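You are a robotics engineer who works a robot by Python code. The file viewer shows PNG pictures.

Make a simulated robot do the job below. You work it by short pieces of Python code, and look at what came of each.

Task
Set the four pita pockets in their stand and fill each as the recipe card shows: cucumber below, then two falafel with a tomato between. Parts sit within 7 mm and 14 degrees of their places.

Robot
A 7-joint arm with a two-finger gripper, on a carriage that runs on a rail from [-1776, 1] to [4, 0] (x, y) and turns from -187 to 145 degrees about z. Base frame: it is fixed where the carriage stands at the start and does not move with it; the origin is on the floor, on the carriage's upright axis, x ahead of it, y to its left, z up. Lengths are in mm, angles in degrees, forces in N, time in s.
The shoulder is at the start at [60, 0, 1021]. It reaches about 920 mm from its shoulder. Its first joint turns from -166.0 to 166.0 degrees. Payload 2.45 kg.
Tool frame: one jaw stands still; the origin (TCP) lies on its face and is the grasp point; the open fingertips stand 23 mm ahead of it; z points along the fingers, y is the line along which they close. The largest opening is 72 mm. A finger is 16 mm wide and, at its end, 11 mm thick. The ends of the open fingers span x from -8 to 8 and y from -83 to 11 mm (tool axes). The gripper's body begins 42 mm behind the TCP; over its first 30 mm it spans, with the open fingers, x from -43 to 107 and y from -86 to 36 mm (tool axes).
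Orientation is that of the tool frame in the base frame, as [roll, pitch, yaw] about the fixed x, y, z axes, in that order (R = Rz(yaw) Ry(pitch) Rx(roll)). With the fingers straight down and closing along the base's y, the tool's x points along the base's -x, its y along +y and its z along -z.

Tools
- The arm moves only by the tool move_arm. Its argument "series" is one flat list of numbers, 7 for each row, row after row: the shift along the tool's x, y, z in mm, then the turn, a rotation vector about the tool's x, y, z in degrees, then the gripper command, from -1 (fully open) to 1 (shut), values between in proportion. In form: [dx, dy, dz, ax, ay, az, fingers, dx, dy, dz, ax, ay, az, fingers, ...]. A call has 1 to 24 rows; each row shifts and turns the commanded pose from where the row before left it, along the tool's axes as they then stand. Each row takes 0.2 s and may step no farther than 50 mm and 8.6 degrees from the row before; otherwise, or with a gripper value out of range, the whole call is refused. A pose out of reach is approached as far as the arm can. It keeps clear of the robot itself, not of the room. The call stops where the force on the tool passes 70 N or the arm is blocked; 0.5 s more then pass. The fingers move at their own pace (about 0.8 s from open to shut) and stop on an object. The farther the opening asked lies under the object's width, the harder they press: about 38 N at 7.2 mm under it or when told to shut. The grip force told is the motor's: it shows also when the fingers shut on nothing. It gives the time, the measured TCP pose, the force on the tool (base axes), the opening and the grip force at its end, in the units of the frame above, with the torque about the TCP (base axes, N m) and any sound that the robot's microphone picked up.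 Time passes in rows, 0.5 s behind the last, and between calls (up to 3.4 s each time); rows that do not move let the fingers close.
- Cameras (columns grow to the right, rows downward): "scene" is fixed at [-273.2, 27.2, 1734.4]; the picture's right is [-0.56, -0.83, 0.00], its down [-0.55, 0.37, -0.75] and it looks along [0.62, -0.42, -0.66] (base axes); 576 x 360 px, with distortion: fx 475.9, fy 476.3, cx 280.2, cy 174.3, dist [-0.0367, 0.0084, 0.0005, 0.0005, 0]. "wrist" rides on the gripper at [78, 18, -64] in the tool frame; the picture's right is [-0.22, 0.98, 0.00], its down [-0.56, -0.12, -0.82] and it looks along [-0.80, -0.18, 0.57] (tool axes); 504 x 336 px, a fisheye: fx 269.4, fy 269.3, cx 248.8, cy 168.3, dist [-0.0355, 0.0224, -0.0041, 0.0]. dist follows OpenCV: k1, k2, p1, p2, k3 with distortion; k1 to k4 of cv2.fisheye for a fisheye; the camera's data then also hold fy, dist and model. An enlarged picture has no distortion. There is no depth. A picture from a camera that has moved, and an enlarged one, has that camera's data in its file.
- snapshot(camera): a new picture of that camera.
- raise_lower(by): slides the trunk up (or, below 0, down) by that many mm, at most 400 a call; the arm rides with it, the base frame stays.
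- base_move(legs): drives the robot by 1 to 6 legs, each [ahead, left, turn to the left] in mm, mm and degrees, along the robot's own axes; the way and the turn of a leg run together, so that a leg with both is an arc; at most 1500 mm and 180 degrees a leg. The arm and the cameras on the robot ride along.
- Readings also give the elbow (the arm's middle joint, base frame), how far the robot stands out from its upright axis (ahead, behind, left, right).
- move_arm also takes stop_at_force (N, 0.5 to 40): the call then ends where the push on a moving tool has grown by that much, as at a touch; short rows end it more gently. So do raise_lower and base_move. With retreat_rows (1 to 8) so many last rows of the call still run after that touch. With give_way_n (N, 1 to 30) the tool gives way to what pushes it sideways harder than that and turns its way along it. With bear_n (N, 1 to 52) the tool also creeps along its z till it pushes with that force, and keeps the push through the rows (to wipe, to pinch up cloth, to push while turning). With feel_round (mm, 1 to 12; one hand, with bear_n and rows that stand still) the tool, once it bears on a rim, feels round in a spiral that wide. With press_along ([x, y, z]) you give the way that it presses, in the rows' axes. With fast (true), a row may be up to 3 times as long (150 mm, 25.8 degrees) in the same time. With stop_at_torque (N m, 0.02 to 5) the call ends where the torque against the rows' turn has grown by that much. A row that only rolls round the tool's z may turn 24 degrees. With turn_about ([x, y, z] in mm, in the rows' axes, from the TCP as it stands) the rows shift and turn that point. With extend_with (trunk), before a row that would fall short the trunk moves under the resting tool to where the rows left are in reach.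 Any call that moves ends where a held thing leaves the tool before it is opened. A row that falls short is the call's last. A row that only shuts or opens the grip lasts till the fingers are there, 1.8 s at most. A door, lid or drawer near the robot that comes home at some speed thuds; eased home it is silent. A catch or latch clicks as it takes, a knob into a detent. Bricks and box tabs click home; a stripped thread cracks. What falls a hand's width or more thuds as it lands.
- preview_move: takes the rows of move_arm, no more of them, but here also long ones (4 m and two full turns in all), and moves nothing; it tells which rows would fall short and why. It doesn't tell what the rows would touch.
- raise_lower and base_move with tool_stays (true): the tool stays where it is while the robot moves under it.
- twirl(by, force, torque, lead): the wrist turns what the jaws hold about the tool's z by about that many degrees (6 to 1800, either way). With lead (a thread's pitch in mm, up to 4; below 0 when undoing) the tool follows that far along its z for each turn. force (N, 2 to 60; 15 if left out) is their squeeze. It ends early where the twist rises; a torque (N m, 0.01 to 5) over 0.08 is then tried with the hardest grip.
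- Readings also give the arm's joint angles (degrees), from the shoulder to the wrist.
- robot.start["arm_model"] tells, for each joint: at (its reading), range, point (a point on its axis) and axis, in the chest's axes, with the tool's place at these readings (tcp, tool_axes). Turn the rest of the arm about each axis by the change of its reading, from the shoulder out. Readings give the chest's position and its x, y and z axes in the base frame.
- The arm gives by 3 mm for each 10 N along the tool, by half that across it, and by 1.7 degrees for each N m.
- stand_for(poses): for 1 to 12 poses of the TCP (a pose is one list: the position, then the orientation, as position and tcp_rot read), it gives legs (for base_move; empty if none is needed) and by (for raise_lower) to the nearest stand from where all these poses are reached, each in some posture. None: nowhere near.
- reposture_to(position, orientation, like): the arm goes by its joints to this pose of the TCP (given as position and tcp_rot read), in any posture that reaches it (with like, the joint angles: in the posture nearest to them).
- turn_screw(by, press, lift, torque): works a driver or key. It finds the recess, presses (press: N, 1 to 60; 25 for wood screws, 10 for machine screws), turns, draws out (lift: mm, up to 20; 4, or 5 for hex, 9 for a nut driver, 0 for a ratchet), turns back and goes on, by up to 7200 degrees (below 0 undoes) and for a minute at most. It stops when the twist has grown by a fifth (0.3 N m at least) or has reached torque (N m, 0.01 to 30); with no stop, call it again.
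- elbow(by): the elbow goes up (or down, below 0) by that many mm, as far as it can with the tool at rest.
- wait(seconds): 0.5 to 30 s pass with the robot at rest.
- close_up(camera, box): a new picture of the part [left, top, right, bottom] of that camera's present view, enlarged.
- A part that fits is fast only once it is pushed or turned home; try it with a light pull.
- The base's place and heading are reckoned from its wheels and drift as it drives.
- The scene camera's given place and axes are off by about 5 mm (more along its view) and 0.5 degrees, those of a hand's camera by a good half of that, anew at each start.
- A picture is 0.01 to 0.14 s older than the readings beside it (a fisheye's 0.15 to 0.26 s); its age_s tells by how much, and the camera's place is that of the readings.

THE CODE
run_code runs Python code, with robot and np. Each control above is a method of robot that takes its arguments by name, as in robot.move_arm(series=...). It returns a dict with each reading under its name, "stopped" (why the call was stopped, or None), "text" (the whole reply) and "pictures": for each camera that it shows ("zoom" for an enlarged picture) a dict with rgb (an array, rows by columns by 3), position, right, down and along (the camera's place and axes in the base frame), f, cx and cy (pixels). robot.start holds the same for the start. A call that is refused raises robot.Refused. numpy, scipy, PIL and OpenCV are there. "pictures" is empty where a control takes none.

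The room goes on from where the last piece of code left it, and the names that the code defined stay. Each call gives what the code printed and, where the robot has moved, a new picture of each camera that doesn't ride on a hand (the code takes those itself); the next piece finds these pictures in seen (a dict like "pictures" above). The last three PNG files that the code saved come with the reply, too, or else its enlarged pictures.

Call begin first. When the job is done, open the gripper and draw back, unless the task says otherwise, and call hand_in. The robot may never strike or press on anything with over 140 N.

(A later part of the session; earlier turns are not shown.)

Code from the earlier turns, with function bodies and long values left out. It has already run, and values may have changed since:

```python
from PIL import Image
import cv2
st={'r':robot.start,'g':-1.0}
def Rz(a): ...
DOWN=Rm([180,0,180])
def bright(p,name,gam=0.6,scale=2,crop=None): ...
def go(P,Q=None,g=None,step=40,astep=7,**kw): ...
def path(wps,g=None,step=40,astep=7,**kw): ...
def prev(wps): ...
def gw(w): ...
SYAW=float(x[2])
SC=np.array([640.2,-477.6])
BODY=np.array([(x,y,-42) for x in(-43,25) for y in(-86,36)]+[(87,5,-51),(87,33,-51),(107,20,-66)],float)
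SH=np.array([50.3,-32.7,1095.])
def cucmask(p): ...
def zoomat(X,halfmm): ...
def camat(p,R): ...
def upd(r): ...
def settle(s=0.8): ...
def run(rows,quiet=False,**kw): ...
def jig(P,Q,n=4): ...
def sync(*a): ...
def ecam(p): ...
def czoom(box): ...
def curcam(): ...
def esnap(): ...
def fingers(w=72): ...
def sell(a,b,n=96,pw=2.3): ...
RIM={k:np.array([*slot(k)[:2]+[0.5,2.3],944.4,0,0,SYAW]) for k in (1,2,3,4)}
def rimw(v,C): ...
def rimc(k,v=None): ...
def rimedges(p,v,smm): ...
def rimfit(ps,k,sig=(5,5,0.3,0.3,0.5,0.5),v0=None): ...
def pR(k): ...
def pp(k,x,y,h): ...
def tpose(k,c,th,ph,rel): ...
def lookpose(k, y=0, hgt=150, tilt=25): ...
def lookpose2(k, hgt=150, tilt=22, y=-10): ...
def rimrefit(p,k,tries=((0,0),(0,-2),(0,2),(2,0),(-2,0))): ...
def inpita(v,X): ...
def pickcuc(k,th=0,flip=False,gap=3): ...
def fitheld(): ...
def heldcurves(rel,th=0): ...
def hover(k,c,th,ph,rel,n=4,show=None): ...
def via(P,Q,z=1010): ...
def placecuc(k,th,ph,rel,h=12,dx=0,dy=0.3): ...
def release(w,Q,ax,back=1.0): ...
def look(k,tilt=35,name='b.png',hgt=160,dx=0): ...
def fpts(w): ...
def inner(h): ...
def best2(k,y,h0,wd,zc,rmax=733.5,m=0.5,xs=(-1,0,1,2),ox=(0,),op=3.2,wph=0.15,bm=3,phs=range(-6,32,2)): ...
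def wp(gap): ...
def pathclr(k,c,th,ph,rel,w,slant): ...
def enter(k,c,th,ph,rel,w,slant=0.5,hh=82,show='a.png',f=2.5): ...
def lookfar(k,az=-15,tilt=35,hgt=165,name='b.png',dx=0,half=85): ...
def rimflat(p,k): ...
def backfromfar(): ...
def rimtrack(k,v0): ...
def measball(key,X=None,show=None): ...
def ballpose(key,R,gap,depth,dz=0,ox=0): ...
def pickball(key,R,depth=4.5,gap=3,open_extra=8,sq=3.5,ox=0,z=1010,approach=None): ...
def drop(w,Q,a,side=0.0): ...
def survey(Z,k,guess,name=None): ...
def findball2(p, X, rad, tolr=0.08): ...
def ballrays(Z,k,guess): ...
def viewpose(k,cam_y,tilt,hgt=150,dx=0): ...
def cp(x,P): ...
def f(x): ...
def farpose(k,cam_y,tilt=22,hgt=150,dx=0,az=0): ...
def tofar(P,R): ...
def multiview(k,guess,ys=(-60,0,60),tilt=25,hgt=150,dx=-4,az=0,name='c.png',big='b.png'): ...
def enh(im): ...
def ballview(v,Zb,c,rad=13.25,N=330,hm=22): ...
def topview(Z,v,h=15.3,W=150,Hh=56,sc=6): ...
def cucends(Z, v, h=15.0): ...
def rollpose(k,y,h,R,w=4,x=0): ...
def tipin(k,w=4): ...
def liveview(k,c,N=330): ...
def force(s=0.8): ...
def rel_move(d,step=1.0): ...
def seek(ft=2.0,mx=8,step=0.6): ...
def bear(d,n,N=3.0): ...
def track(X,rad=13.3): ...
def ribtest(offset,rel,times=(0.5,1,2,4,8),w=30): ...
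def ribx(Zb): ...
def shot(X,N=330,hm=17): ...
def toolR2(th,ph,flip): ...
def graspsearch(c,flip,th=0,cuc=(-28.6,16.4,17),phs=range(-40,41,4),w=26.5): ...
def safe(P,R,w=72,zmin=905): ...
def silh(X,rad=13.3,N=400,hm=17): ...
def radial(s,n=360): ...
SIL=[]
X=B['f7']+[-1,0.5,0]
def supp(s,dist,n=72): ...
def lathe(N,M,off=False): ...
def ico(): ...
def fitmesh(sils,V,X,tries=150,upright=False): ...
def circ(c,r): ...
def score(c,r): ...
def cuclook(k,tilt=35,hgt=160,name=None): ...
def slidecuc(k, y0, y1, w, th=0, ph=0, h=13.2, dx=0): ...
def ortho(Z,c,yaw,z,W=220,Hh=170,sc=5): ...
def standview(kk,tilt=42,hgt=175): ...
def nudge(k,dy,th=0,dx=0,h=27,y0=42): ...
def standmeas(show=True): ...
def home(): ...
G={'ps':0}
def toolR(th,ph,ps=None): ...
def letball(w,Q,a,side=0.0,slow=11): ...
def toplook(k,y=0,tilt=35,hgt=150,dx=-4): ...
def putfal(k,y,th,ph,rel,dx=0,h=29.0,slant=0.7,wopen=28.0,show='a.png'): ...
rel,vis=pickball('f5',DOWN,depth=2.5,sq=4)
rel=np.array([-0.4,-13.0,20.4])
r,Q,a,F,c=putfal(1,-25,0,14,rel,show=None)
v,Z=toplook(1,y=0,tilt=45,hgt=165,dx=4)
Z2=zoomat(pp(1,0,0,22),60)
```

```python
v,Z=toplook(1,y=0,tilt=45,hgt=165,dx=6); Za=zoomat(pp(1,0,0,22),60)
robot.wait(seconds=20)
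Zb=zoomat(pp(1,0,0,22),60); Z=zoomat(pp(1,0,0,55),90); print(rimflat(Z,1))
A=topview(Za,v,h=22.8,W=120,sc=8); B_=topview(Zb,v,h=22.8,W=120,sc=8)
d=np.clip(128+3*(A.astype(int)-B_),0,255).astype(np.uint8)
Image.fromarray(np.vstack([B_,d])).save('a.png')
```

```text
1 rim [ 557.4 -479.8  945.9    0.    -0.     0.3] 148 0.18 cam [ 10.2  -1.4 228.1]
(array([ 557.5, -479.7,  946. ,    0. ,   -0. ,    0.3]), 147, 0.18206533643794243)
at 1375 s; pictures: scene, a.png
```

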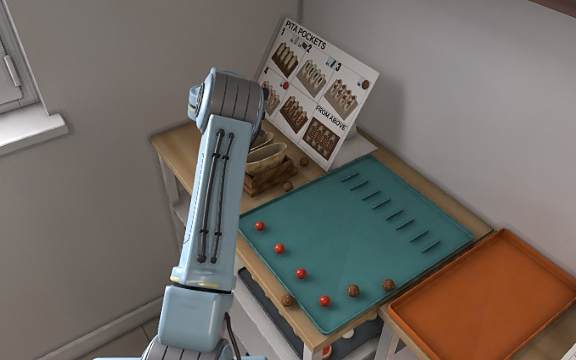

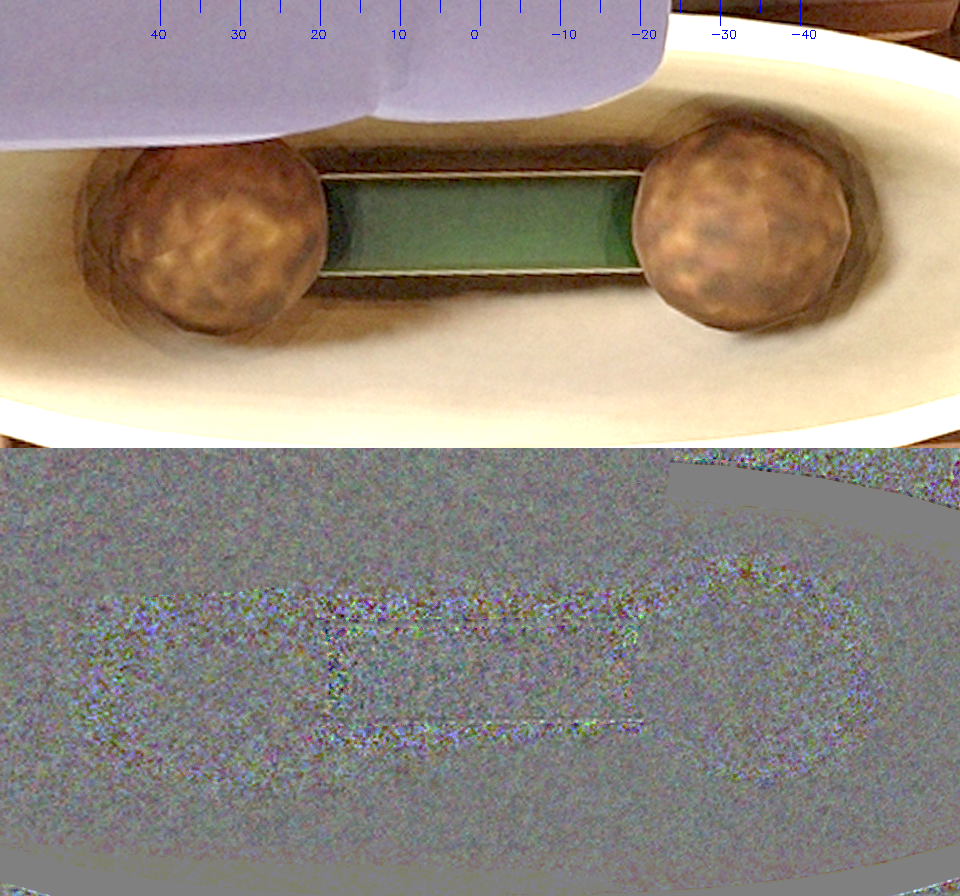

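```python
RIM[1][[0,1,5]]=[557.0,-480.4,0.4]
w=48.5
slidecuc(3,23.8,-22.6+w,w,th=5,h=13.4,dx=0.3)
v,Z,Z2=cuclook(3); Image.fromarray(topview(Z,v)).save('a.png')
```

```text
48.9
clear [2.1 4.  5.7 6.7 7.4 7.8 8.3]
rim 3 [ 667.4 -474.9  946.4   -0.6    1.2    5.2] 160 0.13 moved [ 0.8 -0.1  0.3]
cmd [ 663.1 -451.7  918.6] read [662.0, -451.4, 920.1] F [-0.1, -0.1, -0.2] M [-0.02, -0.01, 0.02] w 48.9 gf 0.1 q4 26.4
[-0.1  0.1 -0.1]
[-0.   0.4  0. ]
3 rim [ 666.1 -473.8  944.5    0.    -0.     5.1] 148 0.16 cuc ends [-22.7  21.1] mid -0.8 len 43.8
at 1406 s; pictures: scene, tmp.png, a.png
```

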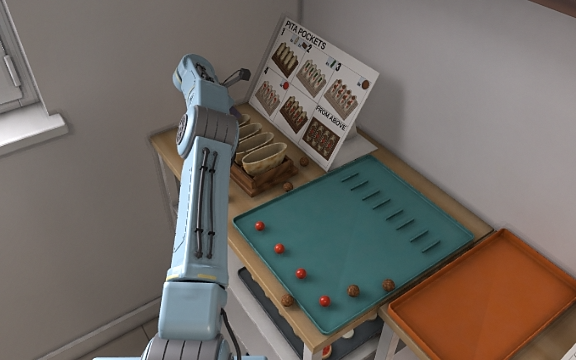

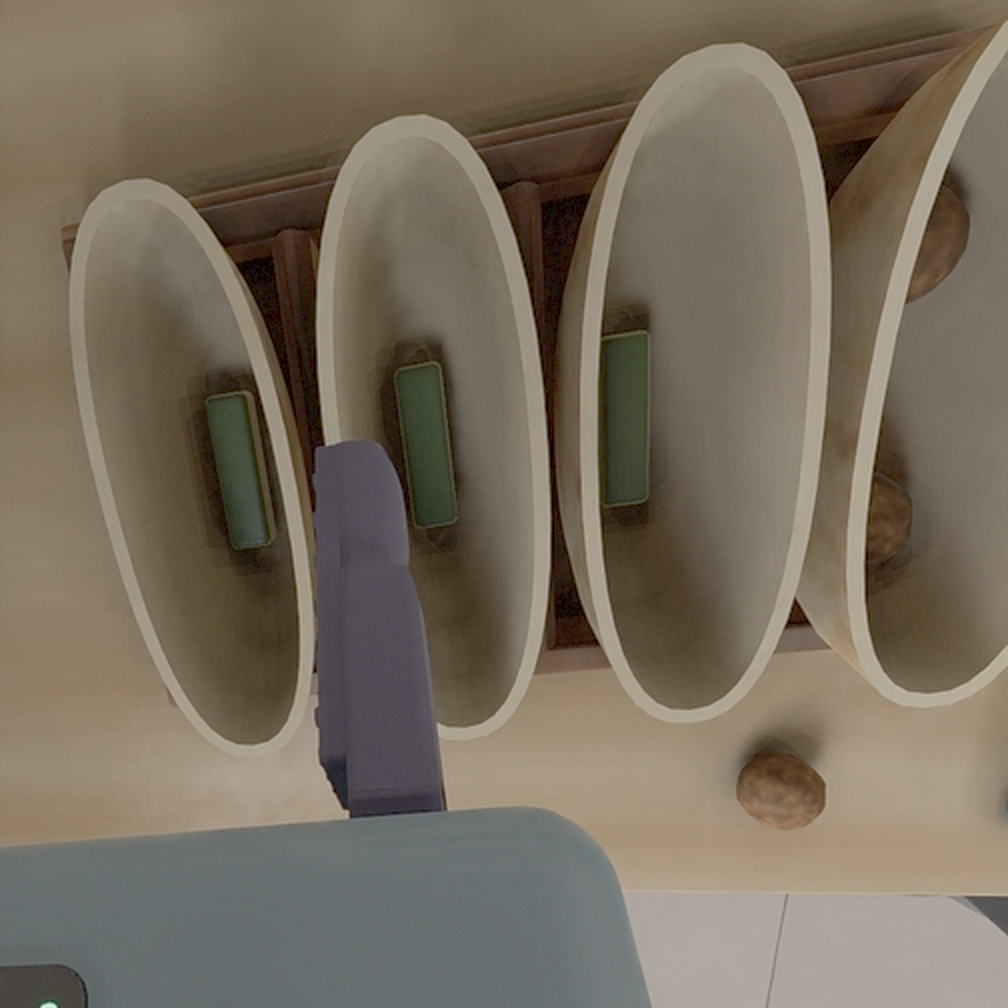

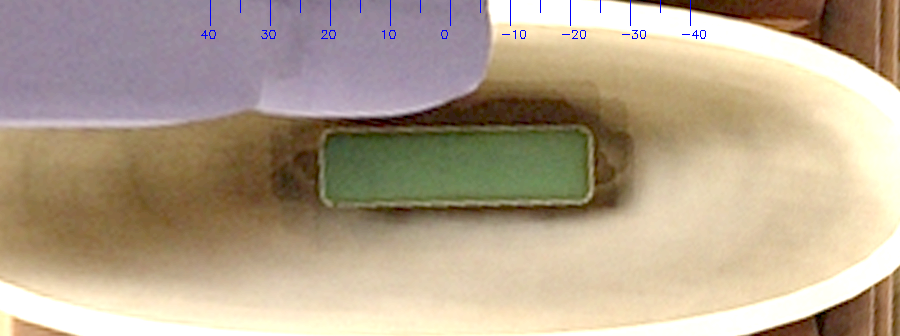

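```python
def slidecuc(k,y0,y1,w,th=0,ph=0,h=13.2,dx=0,mov=False):
    go([560,-450,1040],Rz(40)@DOWN,g=gw(w),quiet=True); go([560,-460,1020],pR(k)@DOWN,quiet=True); r=settle(0.6); w=r['width']; print(w)
    if mov: y0+=w; y1+=w
    r,Pf,Q,a=enter(k,(dx,y0,h),th,ph,[0,0,23],w,slant=0.7,hh=76,show=None)
    Y=pR(k)[:,1]; F=force(); print(F)
    if not r['stopped'] and np.linalg.norm(F)<1.5:
        go(Pf+Y*(y1-y0),Q,step=0.7,quiet=True); print(force())
        go(Pf+Y*(y1-y0)*0.6,Q,step=1,quiet=True)
    c=st['cmd'][0].copy()
    go(c+a*6,Q,step=3,quiet=True); go(c+a*90,Q,step=15,quiet=True); settle(0.5)
    go([560,-450,1040],Rz(40)@DOWN,g=-1,quiet=True)
slidecuc(3,-24.6,-21.9,48.5,th=5,h=13.4,dx=0.3,mov=True)
v,Z,Z2=cuclook(3); Image.fromarray(topview(Z,v)).save('a.png'); import os; os.remove('tmp.png')
```

```text
48.9
clear [2.1 4.  5.7 6.7 7.4 7.8 8.3]
rim 3 [ 667.2 -474.   946.1   -0.4    1.4    5.2] 168 0.11 moved [-0.2  0.9 -0.3]
cmd [ 662.8 -450.2  918.3] read [662.2, -451.4, 921.0] F [0.3, 0.6, 0.7] M [0.0, 0.05, -0.01] w 48.9 gf 0.0 q4 27.1
[-0.2 -0.2 -0.2]
[ 0.1  0.1 -0.3]
3 rim [ 666.5 -473.2  944.5    0.    -0.     5.1] 149 0.16 cuc ends [-21.5  22.4] mid 0.4 len 43.9
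at 1439 s; pictures: scene, a.png
```

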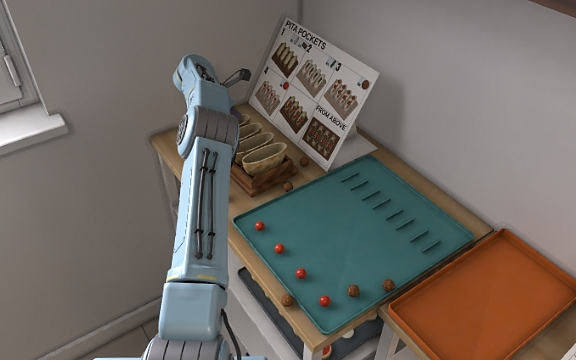

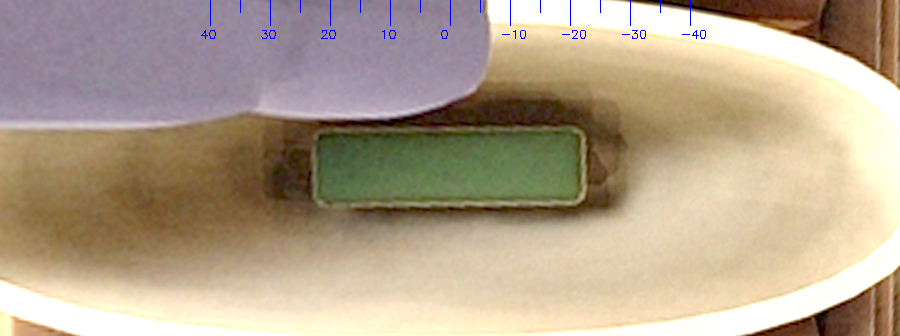

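```python
def relof(Xr,w): return np.array([0.5*Xr[0],-(w/2+0.5),Xr[2]-0.6])
home()
Xr,vis=pickball('f7',DOWN,depth=2.5,sq=4); Image.fromarray(vis).resize((480,480)).save('b.png')
rel=relof(Xr,st['r']['width']); print(rel); assert 17<rel[2]<24 and st['r']['width']>22.8
r,Q,a,F,c=putfal(2,25,0,0,rel,show=None,slant=0)
assert not r['stopped'] and np.linalg.norm(F)<2.5
letball(29.5,Q,a)
```

```text
f7 [ 130.3 -429.6  877.9] [ 131.6 -430.1  876. ] q 1.00 moved [-2.5  1.6  0. ]
cmd [ 130.3 -415.9  898.4] read [131.0, -415.0, 898.0] F [-0.6, 1.1, 0.0] M [0.05, -0.03, -0.03] w 24.7 gf 14.3 q4 128.7
in hand [ -1.6 -13.   21.9] [  0.  -12.5  20.2] q 0.85 w 24.7
[ -0.8 -12.8  21.3]
clear [ 1.9  3.3  4.4  5.9  6.8  8.  15.2]
rim 2 [ 611.9 -477.9  945.6   -0.2    1.5    3.8] 147 0.12 moved [ 0.3 -0.5 -0.5]
cmd [ 608.2 -440.3  931.9] read [608.5, -439.7, 933.0] F [0.3, 0.0, -0.3] M [0.0, 0.0, 0.02] w 24.7 gf 14.5 q4 52.2
[-0.1  0.3 -0.2] [ 0.4 25.1 29. ] w 24.7
at 1484 s; pictures: scene, b.png
```

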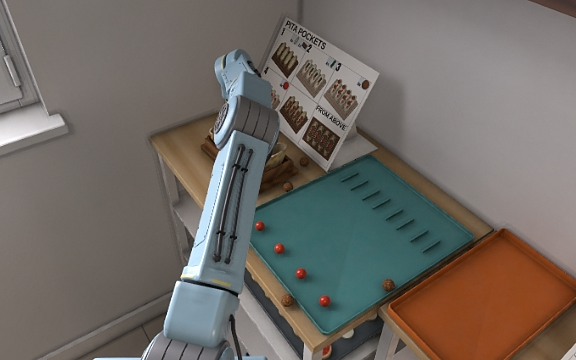

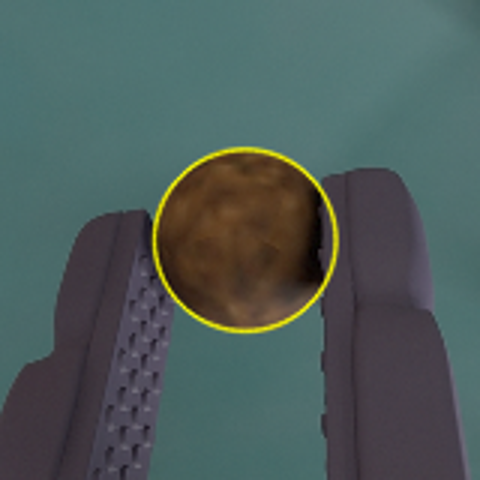

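```python
Xr,vis=pickball('f8',DOWN,depth=2.5,sq=4); Image.fromarray(vis).resize((480,480)).save('b.png')
rel=relof(Xr,st['r']['width']); print(rel); assert 17<rel[2]<24 and st['r']['width']>22.8
print(pathclr(2,(0,-24.5,29.4),0,20,rel,31.5,0.7))
r,Q,a,F,c=putfal(2,-24.5,0,20,rel,h=29.4,show=None)
assert not r['stopped'] and np.linalg.norm(F)<2.5
letball(st['r']['width']+3.5,Q,a)
v,Z=toplook(2,y=0,tilt=45,hgt=165,dx=6); Z2=zoomat(pp(2,0,0,22),60)
Image.fromarray(topview(Z2,v,h=22.8,W=120,sc=8)).save('a.png')
```

```text
f8 [  98.4 -503.1  878. ] [ 100.  -503.7  875.7] q 0.99 moved [-3.3 -0.1  0. ]
cmd [  98.4 -489.4  898.5] read [99.4, -487.6, 899.1] F [-0.6, -0.4, -0.8] M [0.0, 0.0, 0.0] w 24.7 gf 14.6 q4 115.8
in hand [ -2.6 -13.3  23.4] [  0.  -12.4  20.6] q 0.86 w 24.7
[ -1.3 -12.8  22.8]
(array([ 2.3,  3.7,  4.8,  6.7,  8.8, 12. , 14.9]), array([-0. ,  0.3,  1. ]))
clear [ 4.5  6.   7.   8.7  9.9 12.  14.9]
rim 2 [ 612.2 -478.7  945.8   -0.4    1.3    3.8] 157 0.11 moved [ 0.3 -0.8  0.1]
cmd [ 610.9 -483.5  928.3] read [610.6, -483.0, 928.1] F [0.7, -0.5, 0.0] M [0.03, -0.01, -0.02] w 24.7 gf 14.6 q4 57.7
[ 0.1  0.1 -0. ] [  0.4 -24.4  29.3] w 24.7
2 rim [ 612.2 -474.5  946.3    0.    -0.     3.5] 142 0.17 cam [ 10.4  -3.9 227.9]
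at 1532 s; pictures: scene, b.png, a.png
```

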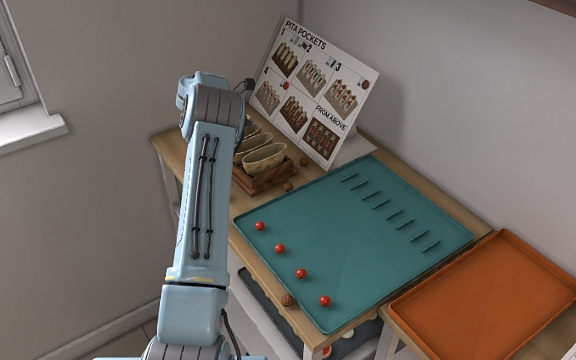

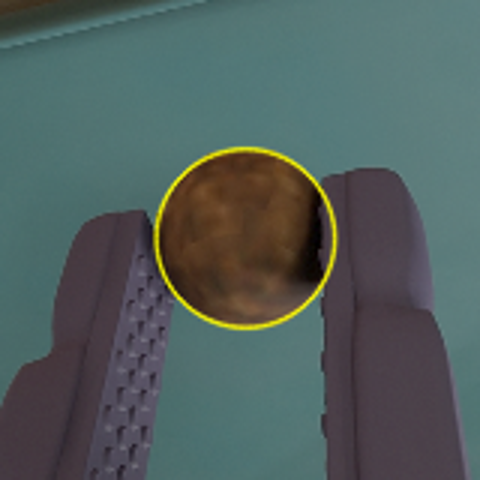

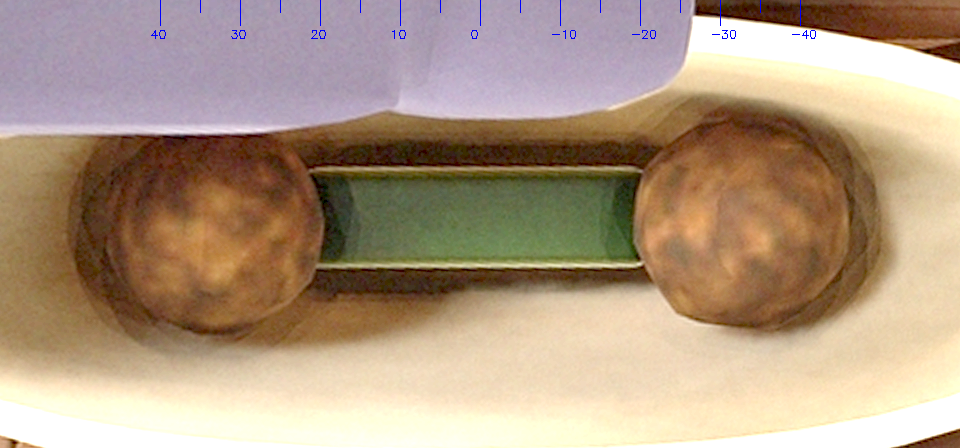

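```python
RIM[2][1]=-475.5
print(BODY.min(0),BODY.max(0),len(BODY))
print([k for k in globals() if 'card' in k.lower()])
def boxsurf(x0,x1,y0,y1,z0,z1,d=6):
    xs=np.linspace(x0,x1,int((x1-x0)/d)+2);ys=np.linspace(y0,y1,int((y1-y0)/d)+2);zs=np.linspace(z0,z1,int((z1-z0)/d)+2)
    Gd=np.stack(np.meshgrid(xs,ys,zs,indexing='ij'),-1).reshape(-1,3)
    m=(np.isin(Gd[:,0],[x0,x1])|np.isin(Gd[:,1],[y0,y1])|np.isin(Gd[:,2],[z0,z1])); return Gd[m]
BB=np.vstack([boxsurf(-43,107,-86,36,-72,-42),boxsurf(-55,107,-90,55,-110,-72,10)])
def obst(P):
    out={}
    ds=[]
    for k in RIM:
        q=(P-RIM[k][:3])@pR(k); a,b=68.7,24.4; e=np.sqrt((q[:,0]/b)**2+(q[:,1]/a)**2)+1e-9; g=np.sqrt((q[:,0]/b**2)**2+(q[:,1]/a**2)**2)/e+1e-9
        dh=(e-1)/g; dz=q[:,2]; ds.append(np.where((dh<0)&(dz<0),np.maximum(dh,dz),np.hypot(np.clip(dh,0,None),np.clip(dz,0,None))).min())
    out['pita']=min(ds)
    q=(P-[*SC,0])@Rz(SYAW)-[0,2.7,0]
    def bx(hx,hy,z):
        d=np.stack([np.abs(q[:,0])-hx,np.abs(q[:,1])-hy,q[:,2]-z],1); return (np.linalg.norm(np.clip(d,0,None),axis=1)+np.minimum(d.max(1),0)).min()
    out['stand']=min(bx(129,80,883),bx(119,70,914))
    m=P[:,0]>440; out['card']=((P[m,1]+640+(P[m,2]-860)/1.7)*0.862).min() if m.any() else 99
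    tr=(P[:,0]>76)&(P[:,0]<468)&(P[:,1]<-316)
    rimm=tr&((P[:,0]>458)|(P[:,0]<88)|(P[:,1]>-328))
    out['floor']=(P[:,2]-np.where(rimm,875.5,np.where(tr,864.5,859.5))).min()
    return out
def pickscore(key,R,depth=2.5):
    P=ballpose(key,R,3,depth); f=obst(fpts(36)@R.T+P); b=obst(BB@R.T+P); return f,b
for key in ('f1','f2','f3'):
    res=[]
    for ps in range(-120,91,15):
        for th in range(-10,36,5):
            for ph in range(-20,26,5):
                R=toolR(th,ph,ps); f,b=pickscore(key,R)
                s=min(min(b.values()),2*min(f['pita'],f['stand'],f['card']),4*f['floor'],16)-0.06*np.hypot(th,ph)-0.01*abs(ps)
                res.append((s,ps,th,ph,f,b))
    res.sort(key=lambda t:-t[0])
    for s,ps,th,ph,f,b in res[:4]: print(key,round(s,1),ps,th,ph,{k:round(float(v),1) for k,v in f.items()},{k:round(float(v),1) for k,v in b.items()})
```

```text
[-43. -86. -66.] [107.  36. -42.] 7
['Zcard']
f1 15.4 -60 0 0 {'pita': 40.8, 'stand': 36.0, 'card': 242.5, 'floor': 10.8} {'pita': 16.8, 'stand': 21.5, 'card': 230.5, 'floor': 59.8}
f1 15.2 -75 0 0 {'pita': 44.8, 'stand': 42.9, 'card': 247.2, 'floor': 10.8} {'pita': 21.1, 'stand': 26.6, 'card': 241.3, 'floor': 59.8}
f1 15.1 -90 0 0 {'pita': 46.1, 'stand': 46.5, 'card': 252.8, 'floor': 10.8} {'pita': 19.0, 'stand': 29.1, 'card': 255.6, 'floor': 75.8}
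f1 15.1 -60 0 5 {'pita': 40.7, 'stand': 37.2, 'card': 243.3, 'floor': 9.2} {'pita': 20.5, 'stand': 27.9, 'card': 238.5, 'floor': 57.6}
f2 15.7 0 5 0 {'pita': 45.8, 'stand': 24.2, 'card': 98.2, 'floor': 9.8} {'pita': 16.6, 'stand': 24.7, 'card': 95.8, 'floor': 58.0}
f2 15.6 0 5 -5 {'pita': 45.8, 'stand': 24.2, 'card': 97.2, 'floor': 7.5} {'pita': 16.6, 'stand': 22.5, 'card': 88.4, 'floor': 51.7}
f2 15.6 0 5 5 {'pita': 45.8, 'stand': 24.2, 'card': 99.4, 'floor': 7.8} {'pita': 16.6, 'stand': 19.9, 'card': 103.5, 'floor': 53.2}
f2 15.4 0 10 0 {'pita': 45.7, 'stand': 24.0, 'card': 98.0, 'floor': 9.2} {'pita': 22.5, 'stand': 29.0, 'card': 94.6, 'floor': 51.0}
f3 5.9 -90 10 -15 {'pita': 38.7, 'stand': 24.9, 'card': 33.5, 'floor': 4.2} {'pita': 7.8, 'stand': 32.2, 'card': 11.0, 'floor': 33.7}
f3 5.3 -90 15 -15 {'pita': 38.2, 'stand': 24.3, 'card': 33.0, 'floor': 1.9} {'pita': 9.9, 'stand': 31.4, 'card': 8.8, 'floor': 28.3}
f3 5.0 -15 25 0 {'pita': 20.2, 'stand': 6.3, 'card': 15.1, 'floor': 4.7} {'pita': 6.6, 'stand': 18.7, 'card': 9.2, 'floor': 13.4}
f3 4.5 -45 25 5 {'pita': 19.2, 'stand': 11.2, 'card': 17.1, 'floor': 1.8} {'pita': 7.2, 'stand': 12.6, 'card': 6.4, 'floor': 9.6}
at 1532 s; pictures: none, as the robot has not moved
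```

```python
home()
Xr,vis=pickball('f2',toolR(5,0,0),depth=2.5,sq=4); Image.fromarray(vis).resize((480,480)).save('b.png')
rel=relof(Xr,st['r']['width']); print(rel); assert 17<rel[2]<24 and st['r']['width']>22.8
r,Q,a,F,c=putfal(3,24.8,3,0,rel,show=None,slant=0.5,h=29.1)
assert not r['stopped'] and np.linalg.norm(F)<2.5
letball(29.5,Q,a)
```

```text
f2 [ 479.  -501.6  872.5] [ 481.4 -502.5  869.8] q 0.74 moved [ 0.4 -0.1  0. ]
cmd [ 477.3 -487.9  893. ] read [477.4, -487.6, 893.4] F [-0.7, 0.1, -1.0] M [-0.01, -0.02, 0.0] w 24.4 gf 11.1 q4 79.6
in hand [ -4.7 -15.8  26.7] [  0.  -14.1  21.5] q 0.57 w 24.4
[ -2.3 -12.7  26.1]
Traceback (most recent call last):
  File "code133", line 3, in <module>
    rel=relof(Xr,st['r']['width']); print(rel); assert 17<rel[2]<24 and st['r']['width']>22.8
                                                       ^^^^^^^^^^^^^^^^^^^^^^^^^^^^^^^^^^^^^^
AssertionError
at 1552 s; pictures: scene, b.png
```

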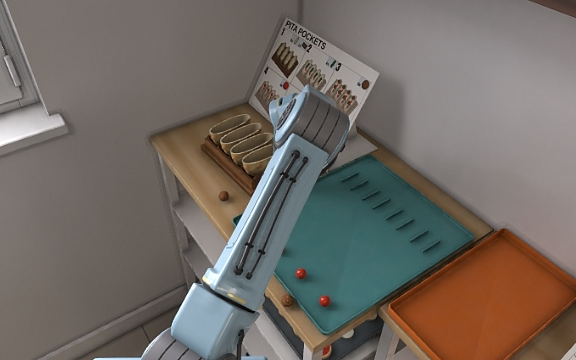

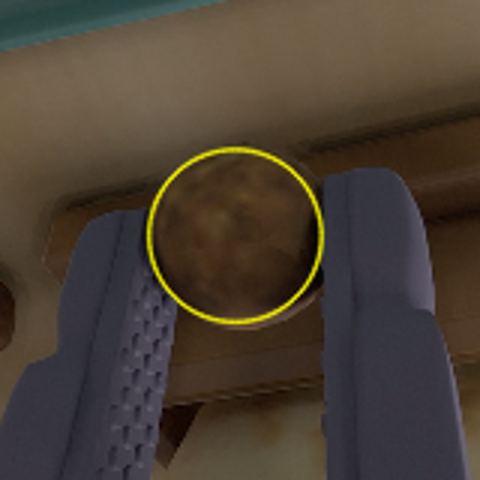

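```python
rel=np.array([-0.4,-12.7,21.0])
r,Q,a,F,c=putfal(3,24.8,3,0,rel,show=None,slant=0.5,h=29.2)
assert not r['stopped'] and np.linalg.norm(F)<2.5
letball(29.5,Q,a)
home()
Xr,vis=pickball('f1',toolR(0,0,-75),depth=2.5,sq=4); Image.fromarray(vis).resize((480,480)).save('b.png')
```

```text
clear [ 2.4  3.7  4.1  5.1  6.3  7.3 14.3]
rim 3 [ 667.  -474.8  946.4   -0.5    1.2    5.2] 156 0.14 moved [-0.2 -0.7  0.3]
cmd [ 661.7 -437.7  932.4] read [661.5, -437.6, 933.4] F [-0.5, -0.2, 0.0] M [0.02, 0.03, 0.0] w 24.4 gf 10.8 q4 29.4
[-0.   0.   0.1] [ 0.4 24.9 29.3] w 24.4
f1 [ 543.7 -345.5  872.8] [ 543.8 -345.   873.5] q 0.99 moved [ 0.  -0.8  0. ]
cmd [ 556.9 -342.   893.3] read [556.3, -341.4, 893.4] F [-1.2, 0.3, 0.3] M [0.01, -0.06, 0.01] w 24.8 gf 13.9 q4 85.1
in hand [ -3.9 -15.2  25.4] [  0.  -13.8  21.1] q 0.50 w 24.8
at 1594 s; pictures: scene, b.png
```

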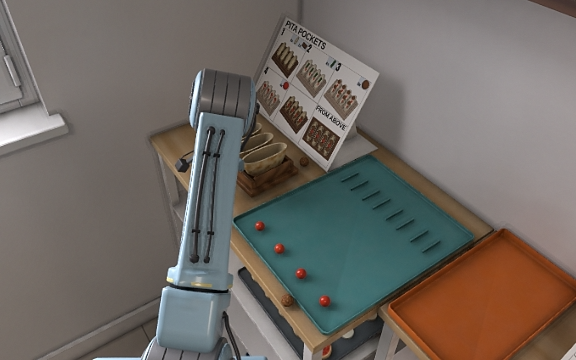

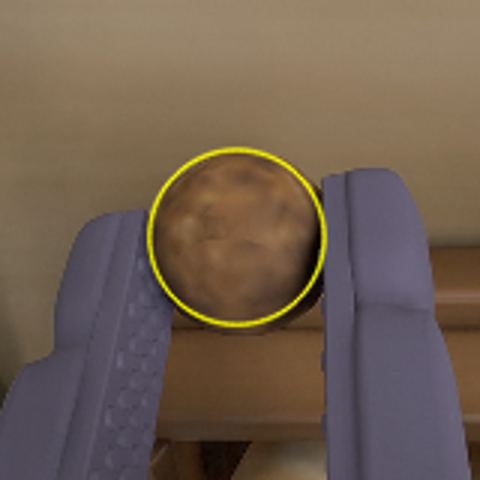

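```python
rel=np.array([-0.4,-12.9,20.8]); G['ps']=180
for th,ph,dx in ((11,10,0),(13,8,0),(14,6,0),(15,4,0),(12,8,0),(13,6,0)):
    P,R=tpose(3,(dx,-24.8,29.3),th,ph,rel)
    print(th,ph,'reach %.1f'%np.linalg.norm(P+[0,0,15]-181.6*R[:,2]-SH),pathclr(3,(dx,-24.8,29.3),th,ph,rel,31,0.7)[0],{k:round(float(v),1) for k,v in obst(BB@R.T+P).items()})
G['ps']=0
```

```text
11 10 reach 732.7 [ 2.1  2.5  2.9  3.9  4.5  6.7 10.5] {'pita': 6.0, 'stand': 37.8, 'card': 140.7, 'floor': 92.3}
13 8 reach 732.6 [ 0.5  0.8  1.3  2.4  3.3  5.2 10.2] {'pita': 7.0, 'stand': 38.7, 'card': 136.9, 'floor': 93.2}
14 6 reach 734.9 [-0.7 -0.1  0.2  1.5  2.3  4.2 10.5] {'pita': 8.7, 'stand': 40.5, 'card': 132.7, 'floor': 95.0}
15 4 reach 737.3 [-1.7 -1.4 -0.7  0.5  1.5  3.1 10.8] {'pita': 10.4, 'stand': 42.2, 'card': 128.2, 'floor': 96.7}
12 8 reach 735.0 [ 1.   1.4  1.8  2.9  3.7  5.6 10.6] {'pita': 7.9, 'stand': 39.7, 'card': 137.6, 'floor': 94.2}
13 6 reach 737.3 [ 0.1  0.4  0.7  2.   2.8  4.5 10.9] {'pita': 9.7, 'stand': 41.5, 'card': 133.5, 'floor': 96.0}
at 1594 s; pictures: none, as the robot has not moved
```

```python
c,Rc=st['cmd']
wps=[([c[0],c[1],1025],Rc),([570,-430,1030],Rz(-130)@DOWN),([600,-470,1030],pR(3)@toolR(8,5,180))]
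t=prev(wps); print(t); assert 'every row' in t
path(wps,step=30,quiet=True); settle(0.5); print(st['r']['joint angles'])
G['ps']=180
try:
    r,Q,a,F,c=putfal(3,-24.8,11.3,10,rel,show='a.png',slant=0.7,h=29.4)
finally: G['ps']=0
assert not r['stopped'] and np.linalg.norm(F)<2.5
letball(29.5,Q,a)
P,R=farpose(3,0,25,150,-4,0); tofar(P,R); jig(P,R,1)
Z=zoomat(pp(3,0,0,55),95); v,n,e=rimflat(Z,3); print(v,n,e,inpita(v,Z['position'])); Z2=zoomat(pp(3,0,0,22),60)
Image.fromarray(topview(Z2,v,h=22.8,W=120,sc=8)).save('b.png')
```

```text
every row is in reach
[5.3, 55.6, -2.1, 55.1, -14.9, 71.0, 113.4]
clear [ 2.   2.4  2.7  3.7  4.4  6.7 11.2]
rim 3 [ 664.7 -474.5  946.3    0.1   -2.3    5.2] 157 0.12 moved [-2.2  0.2 -0.1]
cmd [ 664.9 -508.6  934.1] read [665.1, -508.3, 933.4] F [-0.1, -0.6, -0.6] M [0.0, 0.01, 0.02] w 24.8 gf 14.4 q4 25.9
[-0.3 -0.4  0.2] [ -0.7 -24.8  29.4] w 24.8
[ 664.6 -474.4  946.6   -0.     0.     4.8] 146 0.20813239649583504 [ -7.3   2.5 213.2]
at 1623 s; pictures: scene, a.png, b.png
```

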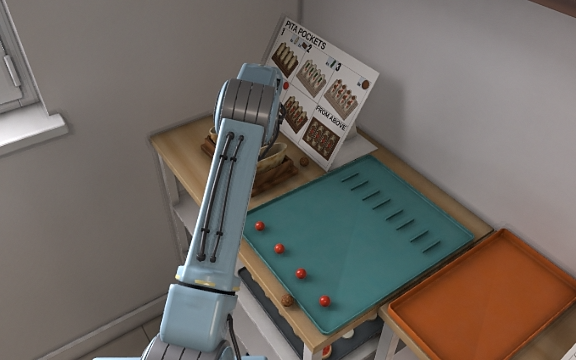

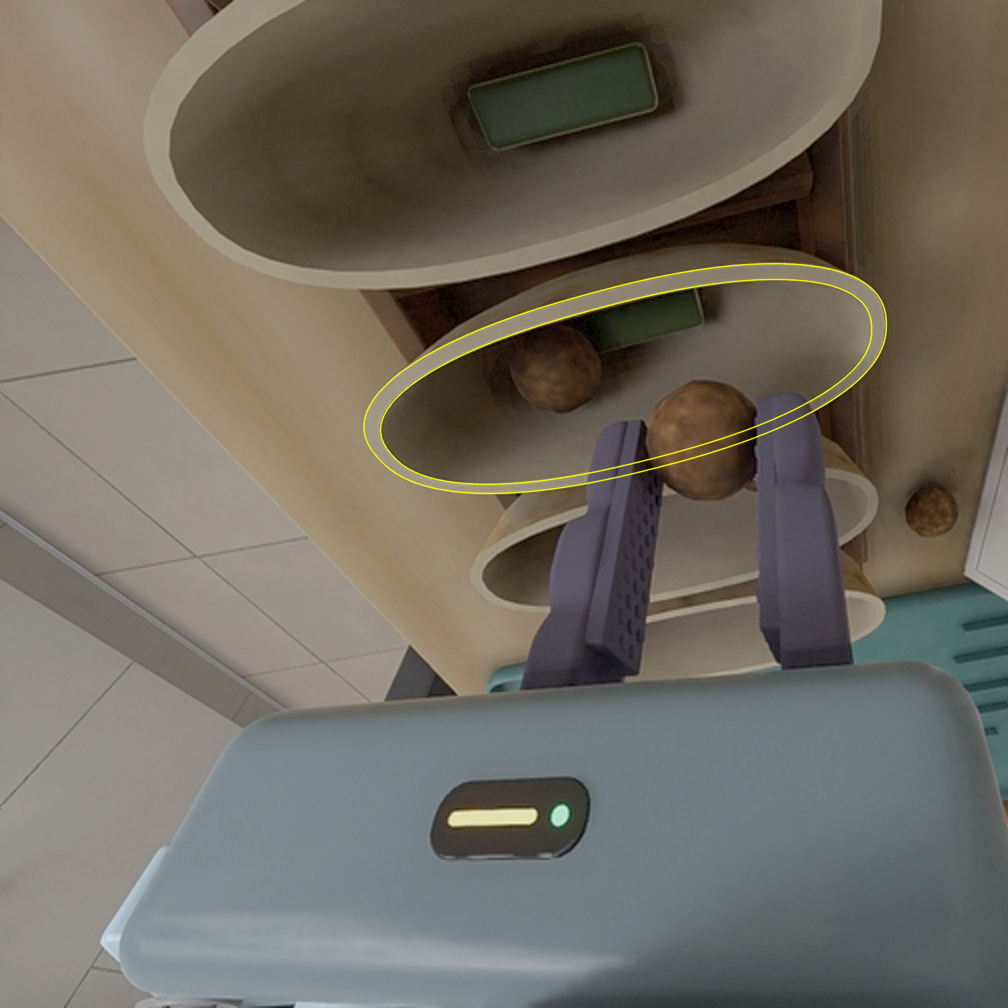

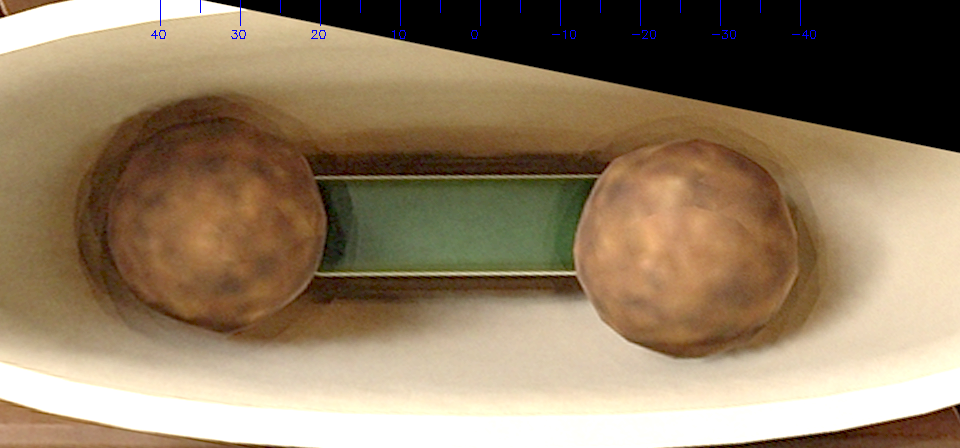

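```python
RIM[3][:]=[666.0,-474.6,946.2,-0.3,0,5.0]
out,Zs=multiview(3,[('f',32.7,22.8),('f',-24.9,28.5)],ys=(-55,0,55),tilt=30,hgt=150,dx=2)
Z2=zoomat(pp(3,0,-25,28),30); bright(Z2,'a.png',0.5)
```

```text
view -55 rim [ 664.3 -473.8  945.6    0.    -0.     4.8] 162 0.21
  view 0 rim [ 665.  -473.8  945.6   -0.    -0.     4.8] 172 0.16
  view 55 rim [ 665.4 -473.9  946.    -0.     0.     4.7] 135 0.22
pita 3 f [-0.6 32.1 23.5] [0.5, 1.0, 0.5]
pita 3 f [ -2.9 -24.9  27.5] [0.6, 0.3, 0.3]
at 1633 s; pictures: scene, c.png, b.png, a.png
```

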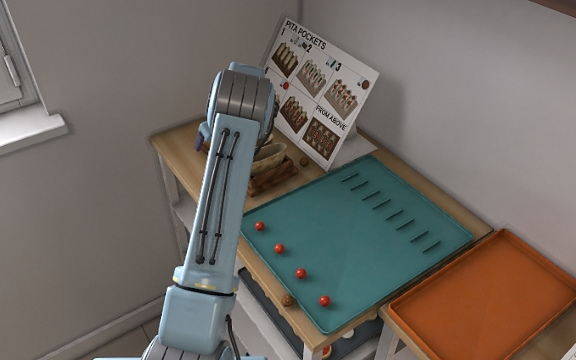

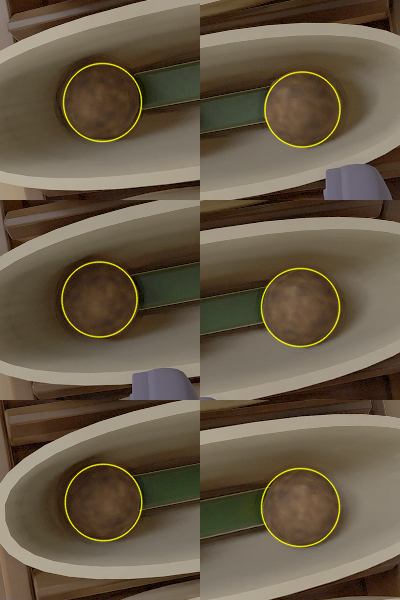

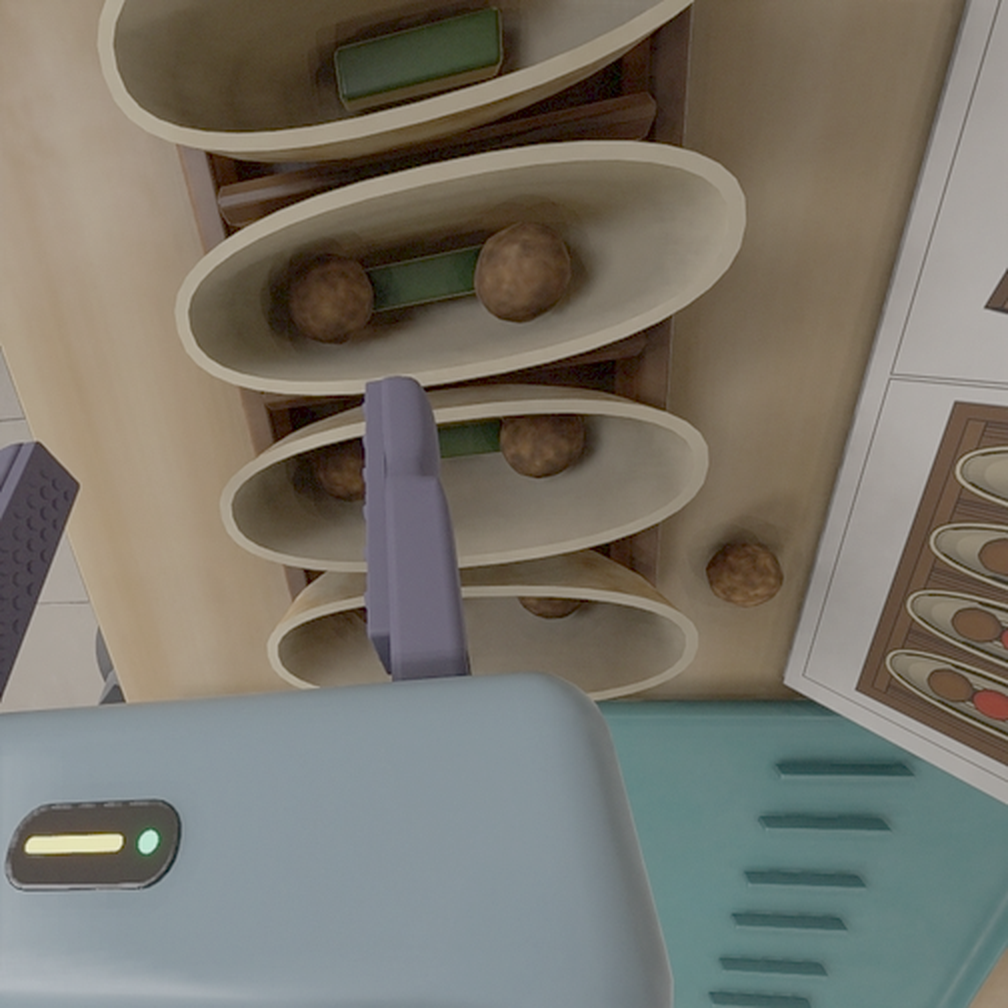

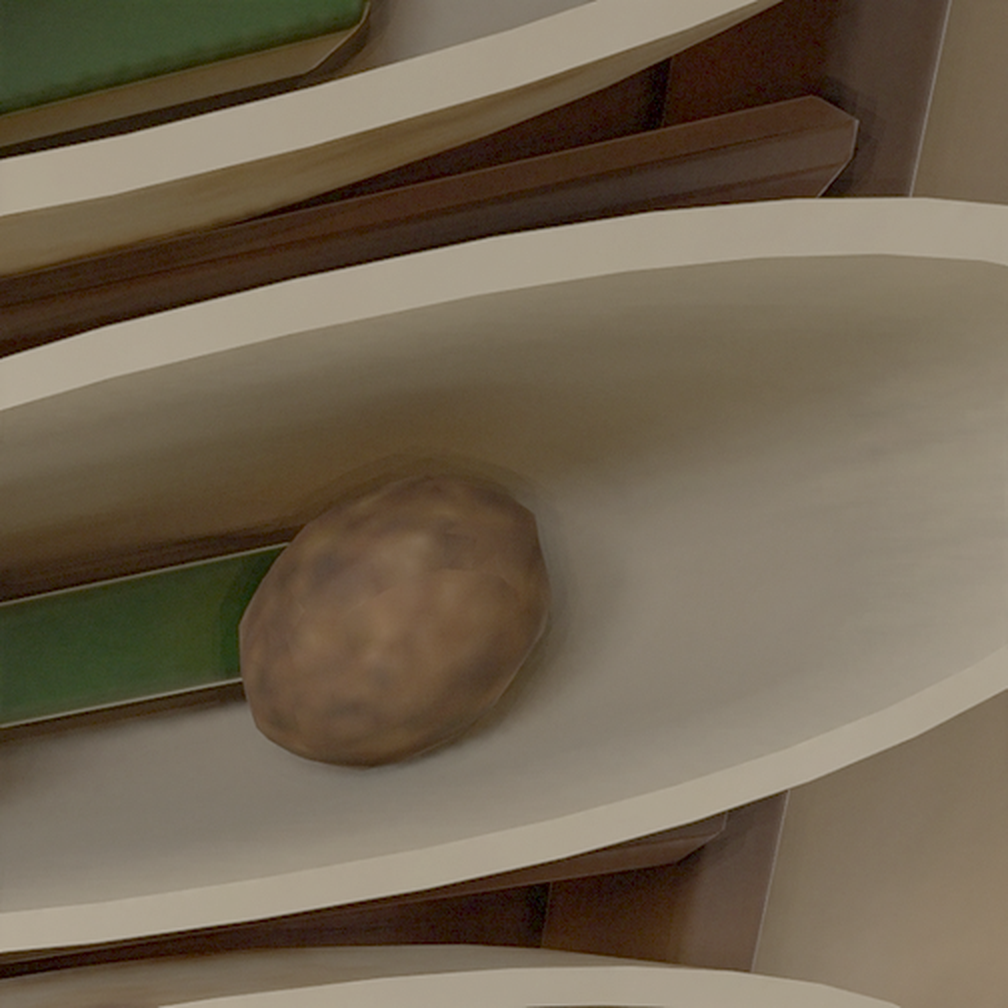

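```python
print(len(SIL),[ (np.round(s['d'],2)) for s in SIL], X)
V_=[(255*np.clip(s['im']/np.percentile(s['im'],97),0,1)**0.7).astype(np.uint8) for s in SIL]
n=len(V_); cols=4; rows=(n+cols-1)//cols
im=np.zeros((rows*400,cols*400,3),np.uint8)
for i,v_ in enumerate(V_): im[i//cols*400:i//cols*400+400,i%cols*400:i%cols*400+400]=v_
Image.fromarray(im).save('a.png')
pl=np.full((130*n,1100,3),255,np.uint8)
for i,s in enumerate(SIL):
    th,r_=radial(s); r_=r_/r_.mean()*13.2
    for yy in (12.5,13,13.5): cv2.line(pl,(0,int(i*130+65-(yy-13)*60)),(1100,int(i*130+65-(yy-13)*60)),(200,200,200),1)
    cv2.polylines(pl,[np.c_[np.arange(360)*3,i*130+65-(r_-13)*60].astype(np.int32)],False,(0,0,200),1)
Image.fromarray(pl).save('b.png')
```

```text
2 [array([-0.1,  0. , -1. ]), array([-0.2, -0.6, -0.8])] [ 131.8 -430.7  877.9]
at 1633 s; pictures: a.png, b.png
```

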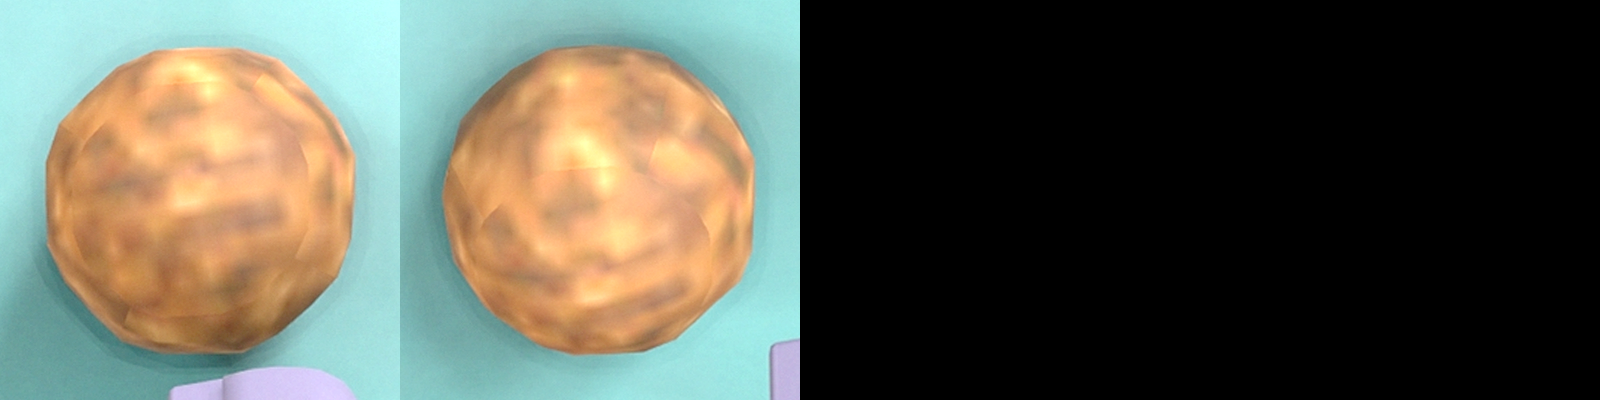

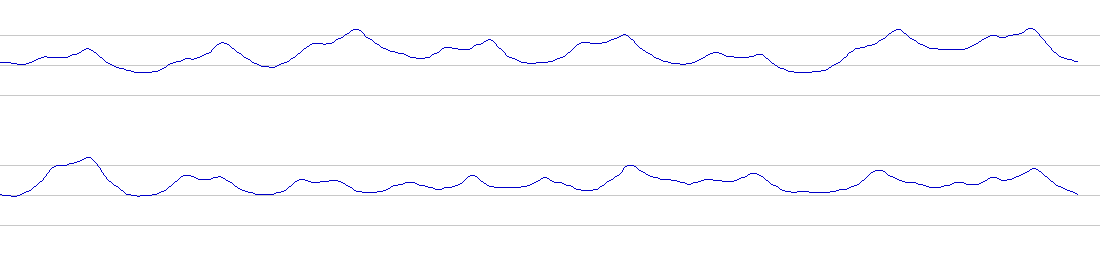

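```python
print('near'); graspsearch((0,32.3,23),False,cuc=(-22.5,22.5,15.5),phs=range(-32,5,4),w=27)
print('far flipped'); graspsearch((0,-32.6,23),True,cuc=(-22.5,22.5,15.5),phs=range(-4,33,4),w=27)
print('far'); graspsearch((0,-32.6,23),False,cuc=(-22.5,22.5,15.5),phs=range(-4,33,4),w=28)
backfromfar(); Z=standmeas()
```

```text
near
ph -20 tips short of centre 7.0 clear 3.0 cuc 5.9 body 1.9
ph -16 tips short of centre 1.5 clear -0.2 cuc 2.3 body 2.9
ph -12 tips short of centre 3.5 clear -0.1 cuc 5.9 body 10.9
ph -8 tips short of centre 5.5 clear -0.2 cuc 9.6 body 18.7
ph -4 tips short of centre 8.0 clear -0.2 cuc 13.8 body 26.8
far flipped
ph 4 tips short of centre 8.5 clear -0.3 cuc 14.3 body 27.3
ph 8 tips short of centre 6.0 clear -0.2 cuc 10.1 body 19.2
ph 12 tips short of centre 4.0 clear -0.1 cuc 6.4 body 11.4
ph 16 tips short of centre 2.0 clear -0.2 cuc 2.8 body 3.4
ph 20 tips short of centre 7.0 clear 2.8 cuc 5.9 body 1.9
far
ph 4 tips short of centre 9.5 clear -0.3 cuc 15.3 body 29.8
ph 8 tips short of centre 7.0 clear -0.1 cuc 11.0 body 23.3
ph 12 tips short of centre 4.5 clear -0.2 cuc 6.8 body 16.6
ph 16 tips short of centre 2.5 clear -0.2 cuc 3.2 body 10.1
ph 20 tips short of centre 1.0 clear -0.0 cuc 0.1 body 3.9
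ph 24 tips short of centre 4.0 clear 2.1 cuc 1.2 body 1.7
ph 28 tips short of centre 10.0 clear 5.4 cuc 4.8 body 1.7
edge [70.8 71.1 72.7]
1 x 0.6 y 1.2 yaw -3.9 174 0.24
2 x -0.5 y 2.7 yaw -1.0 183 0.2
3 x -2.0 y -1.0 yaw 0.1 133 0.17
4 x -1.9 y -0.8 yaw 1.0 184 0.15
at 1649 s; pictures: scene, a.png
```

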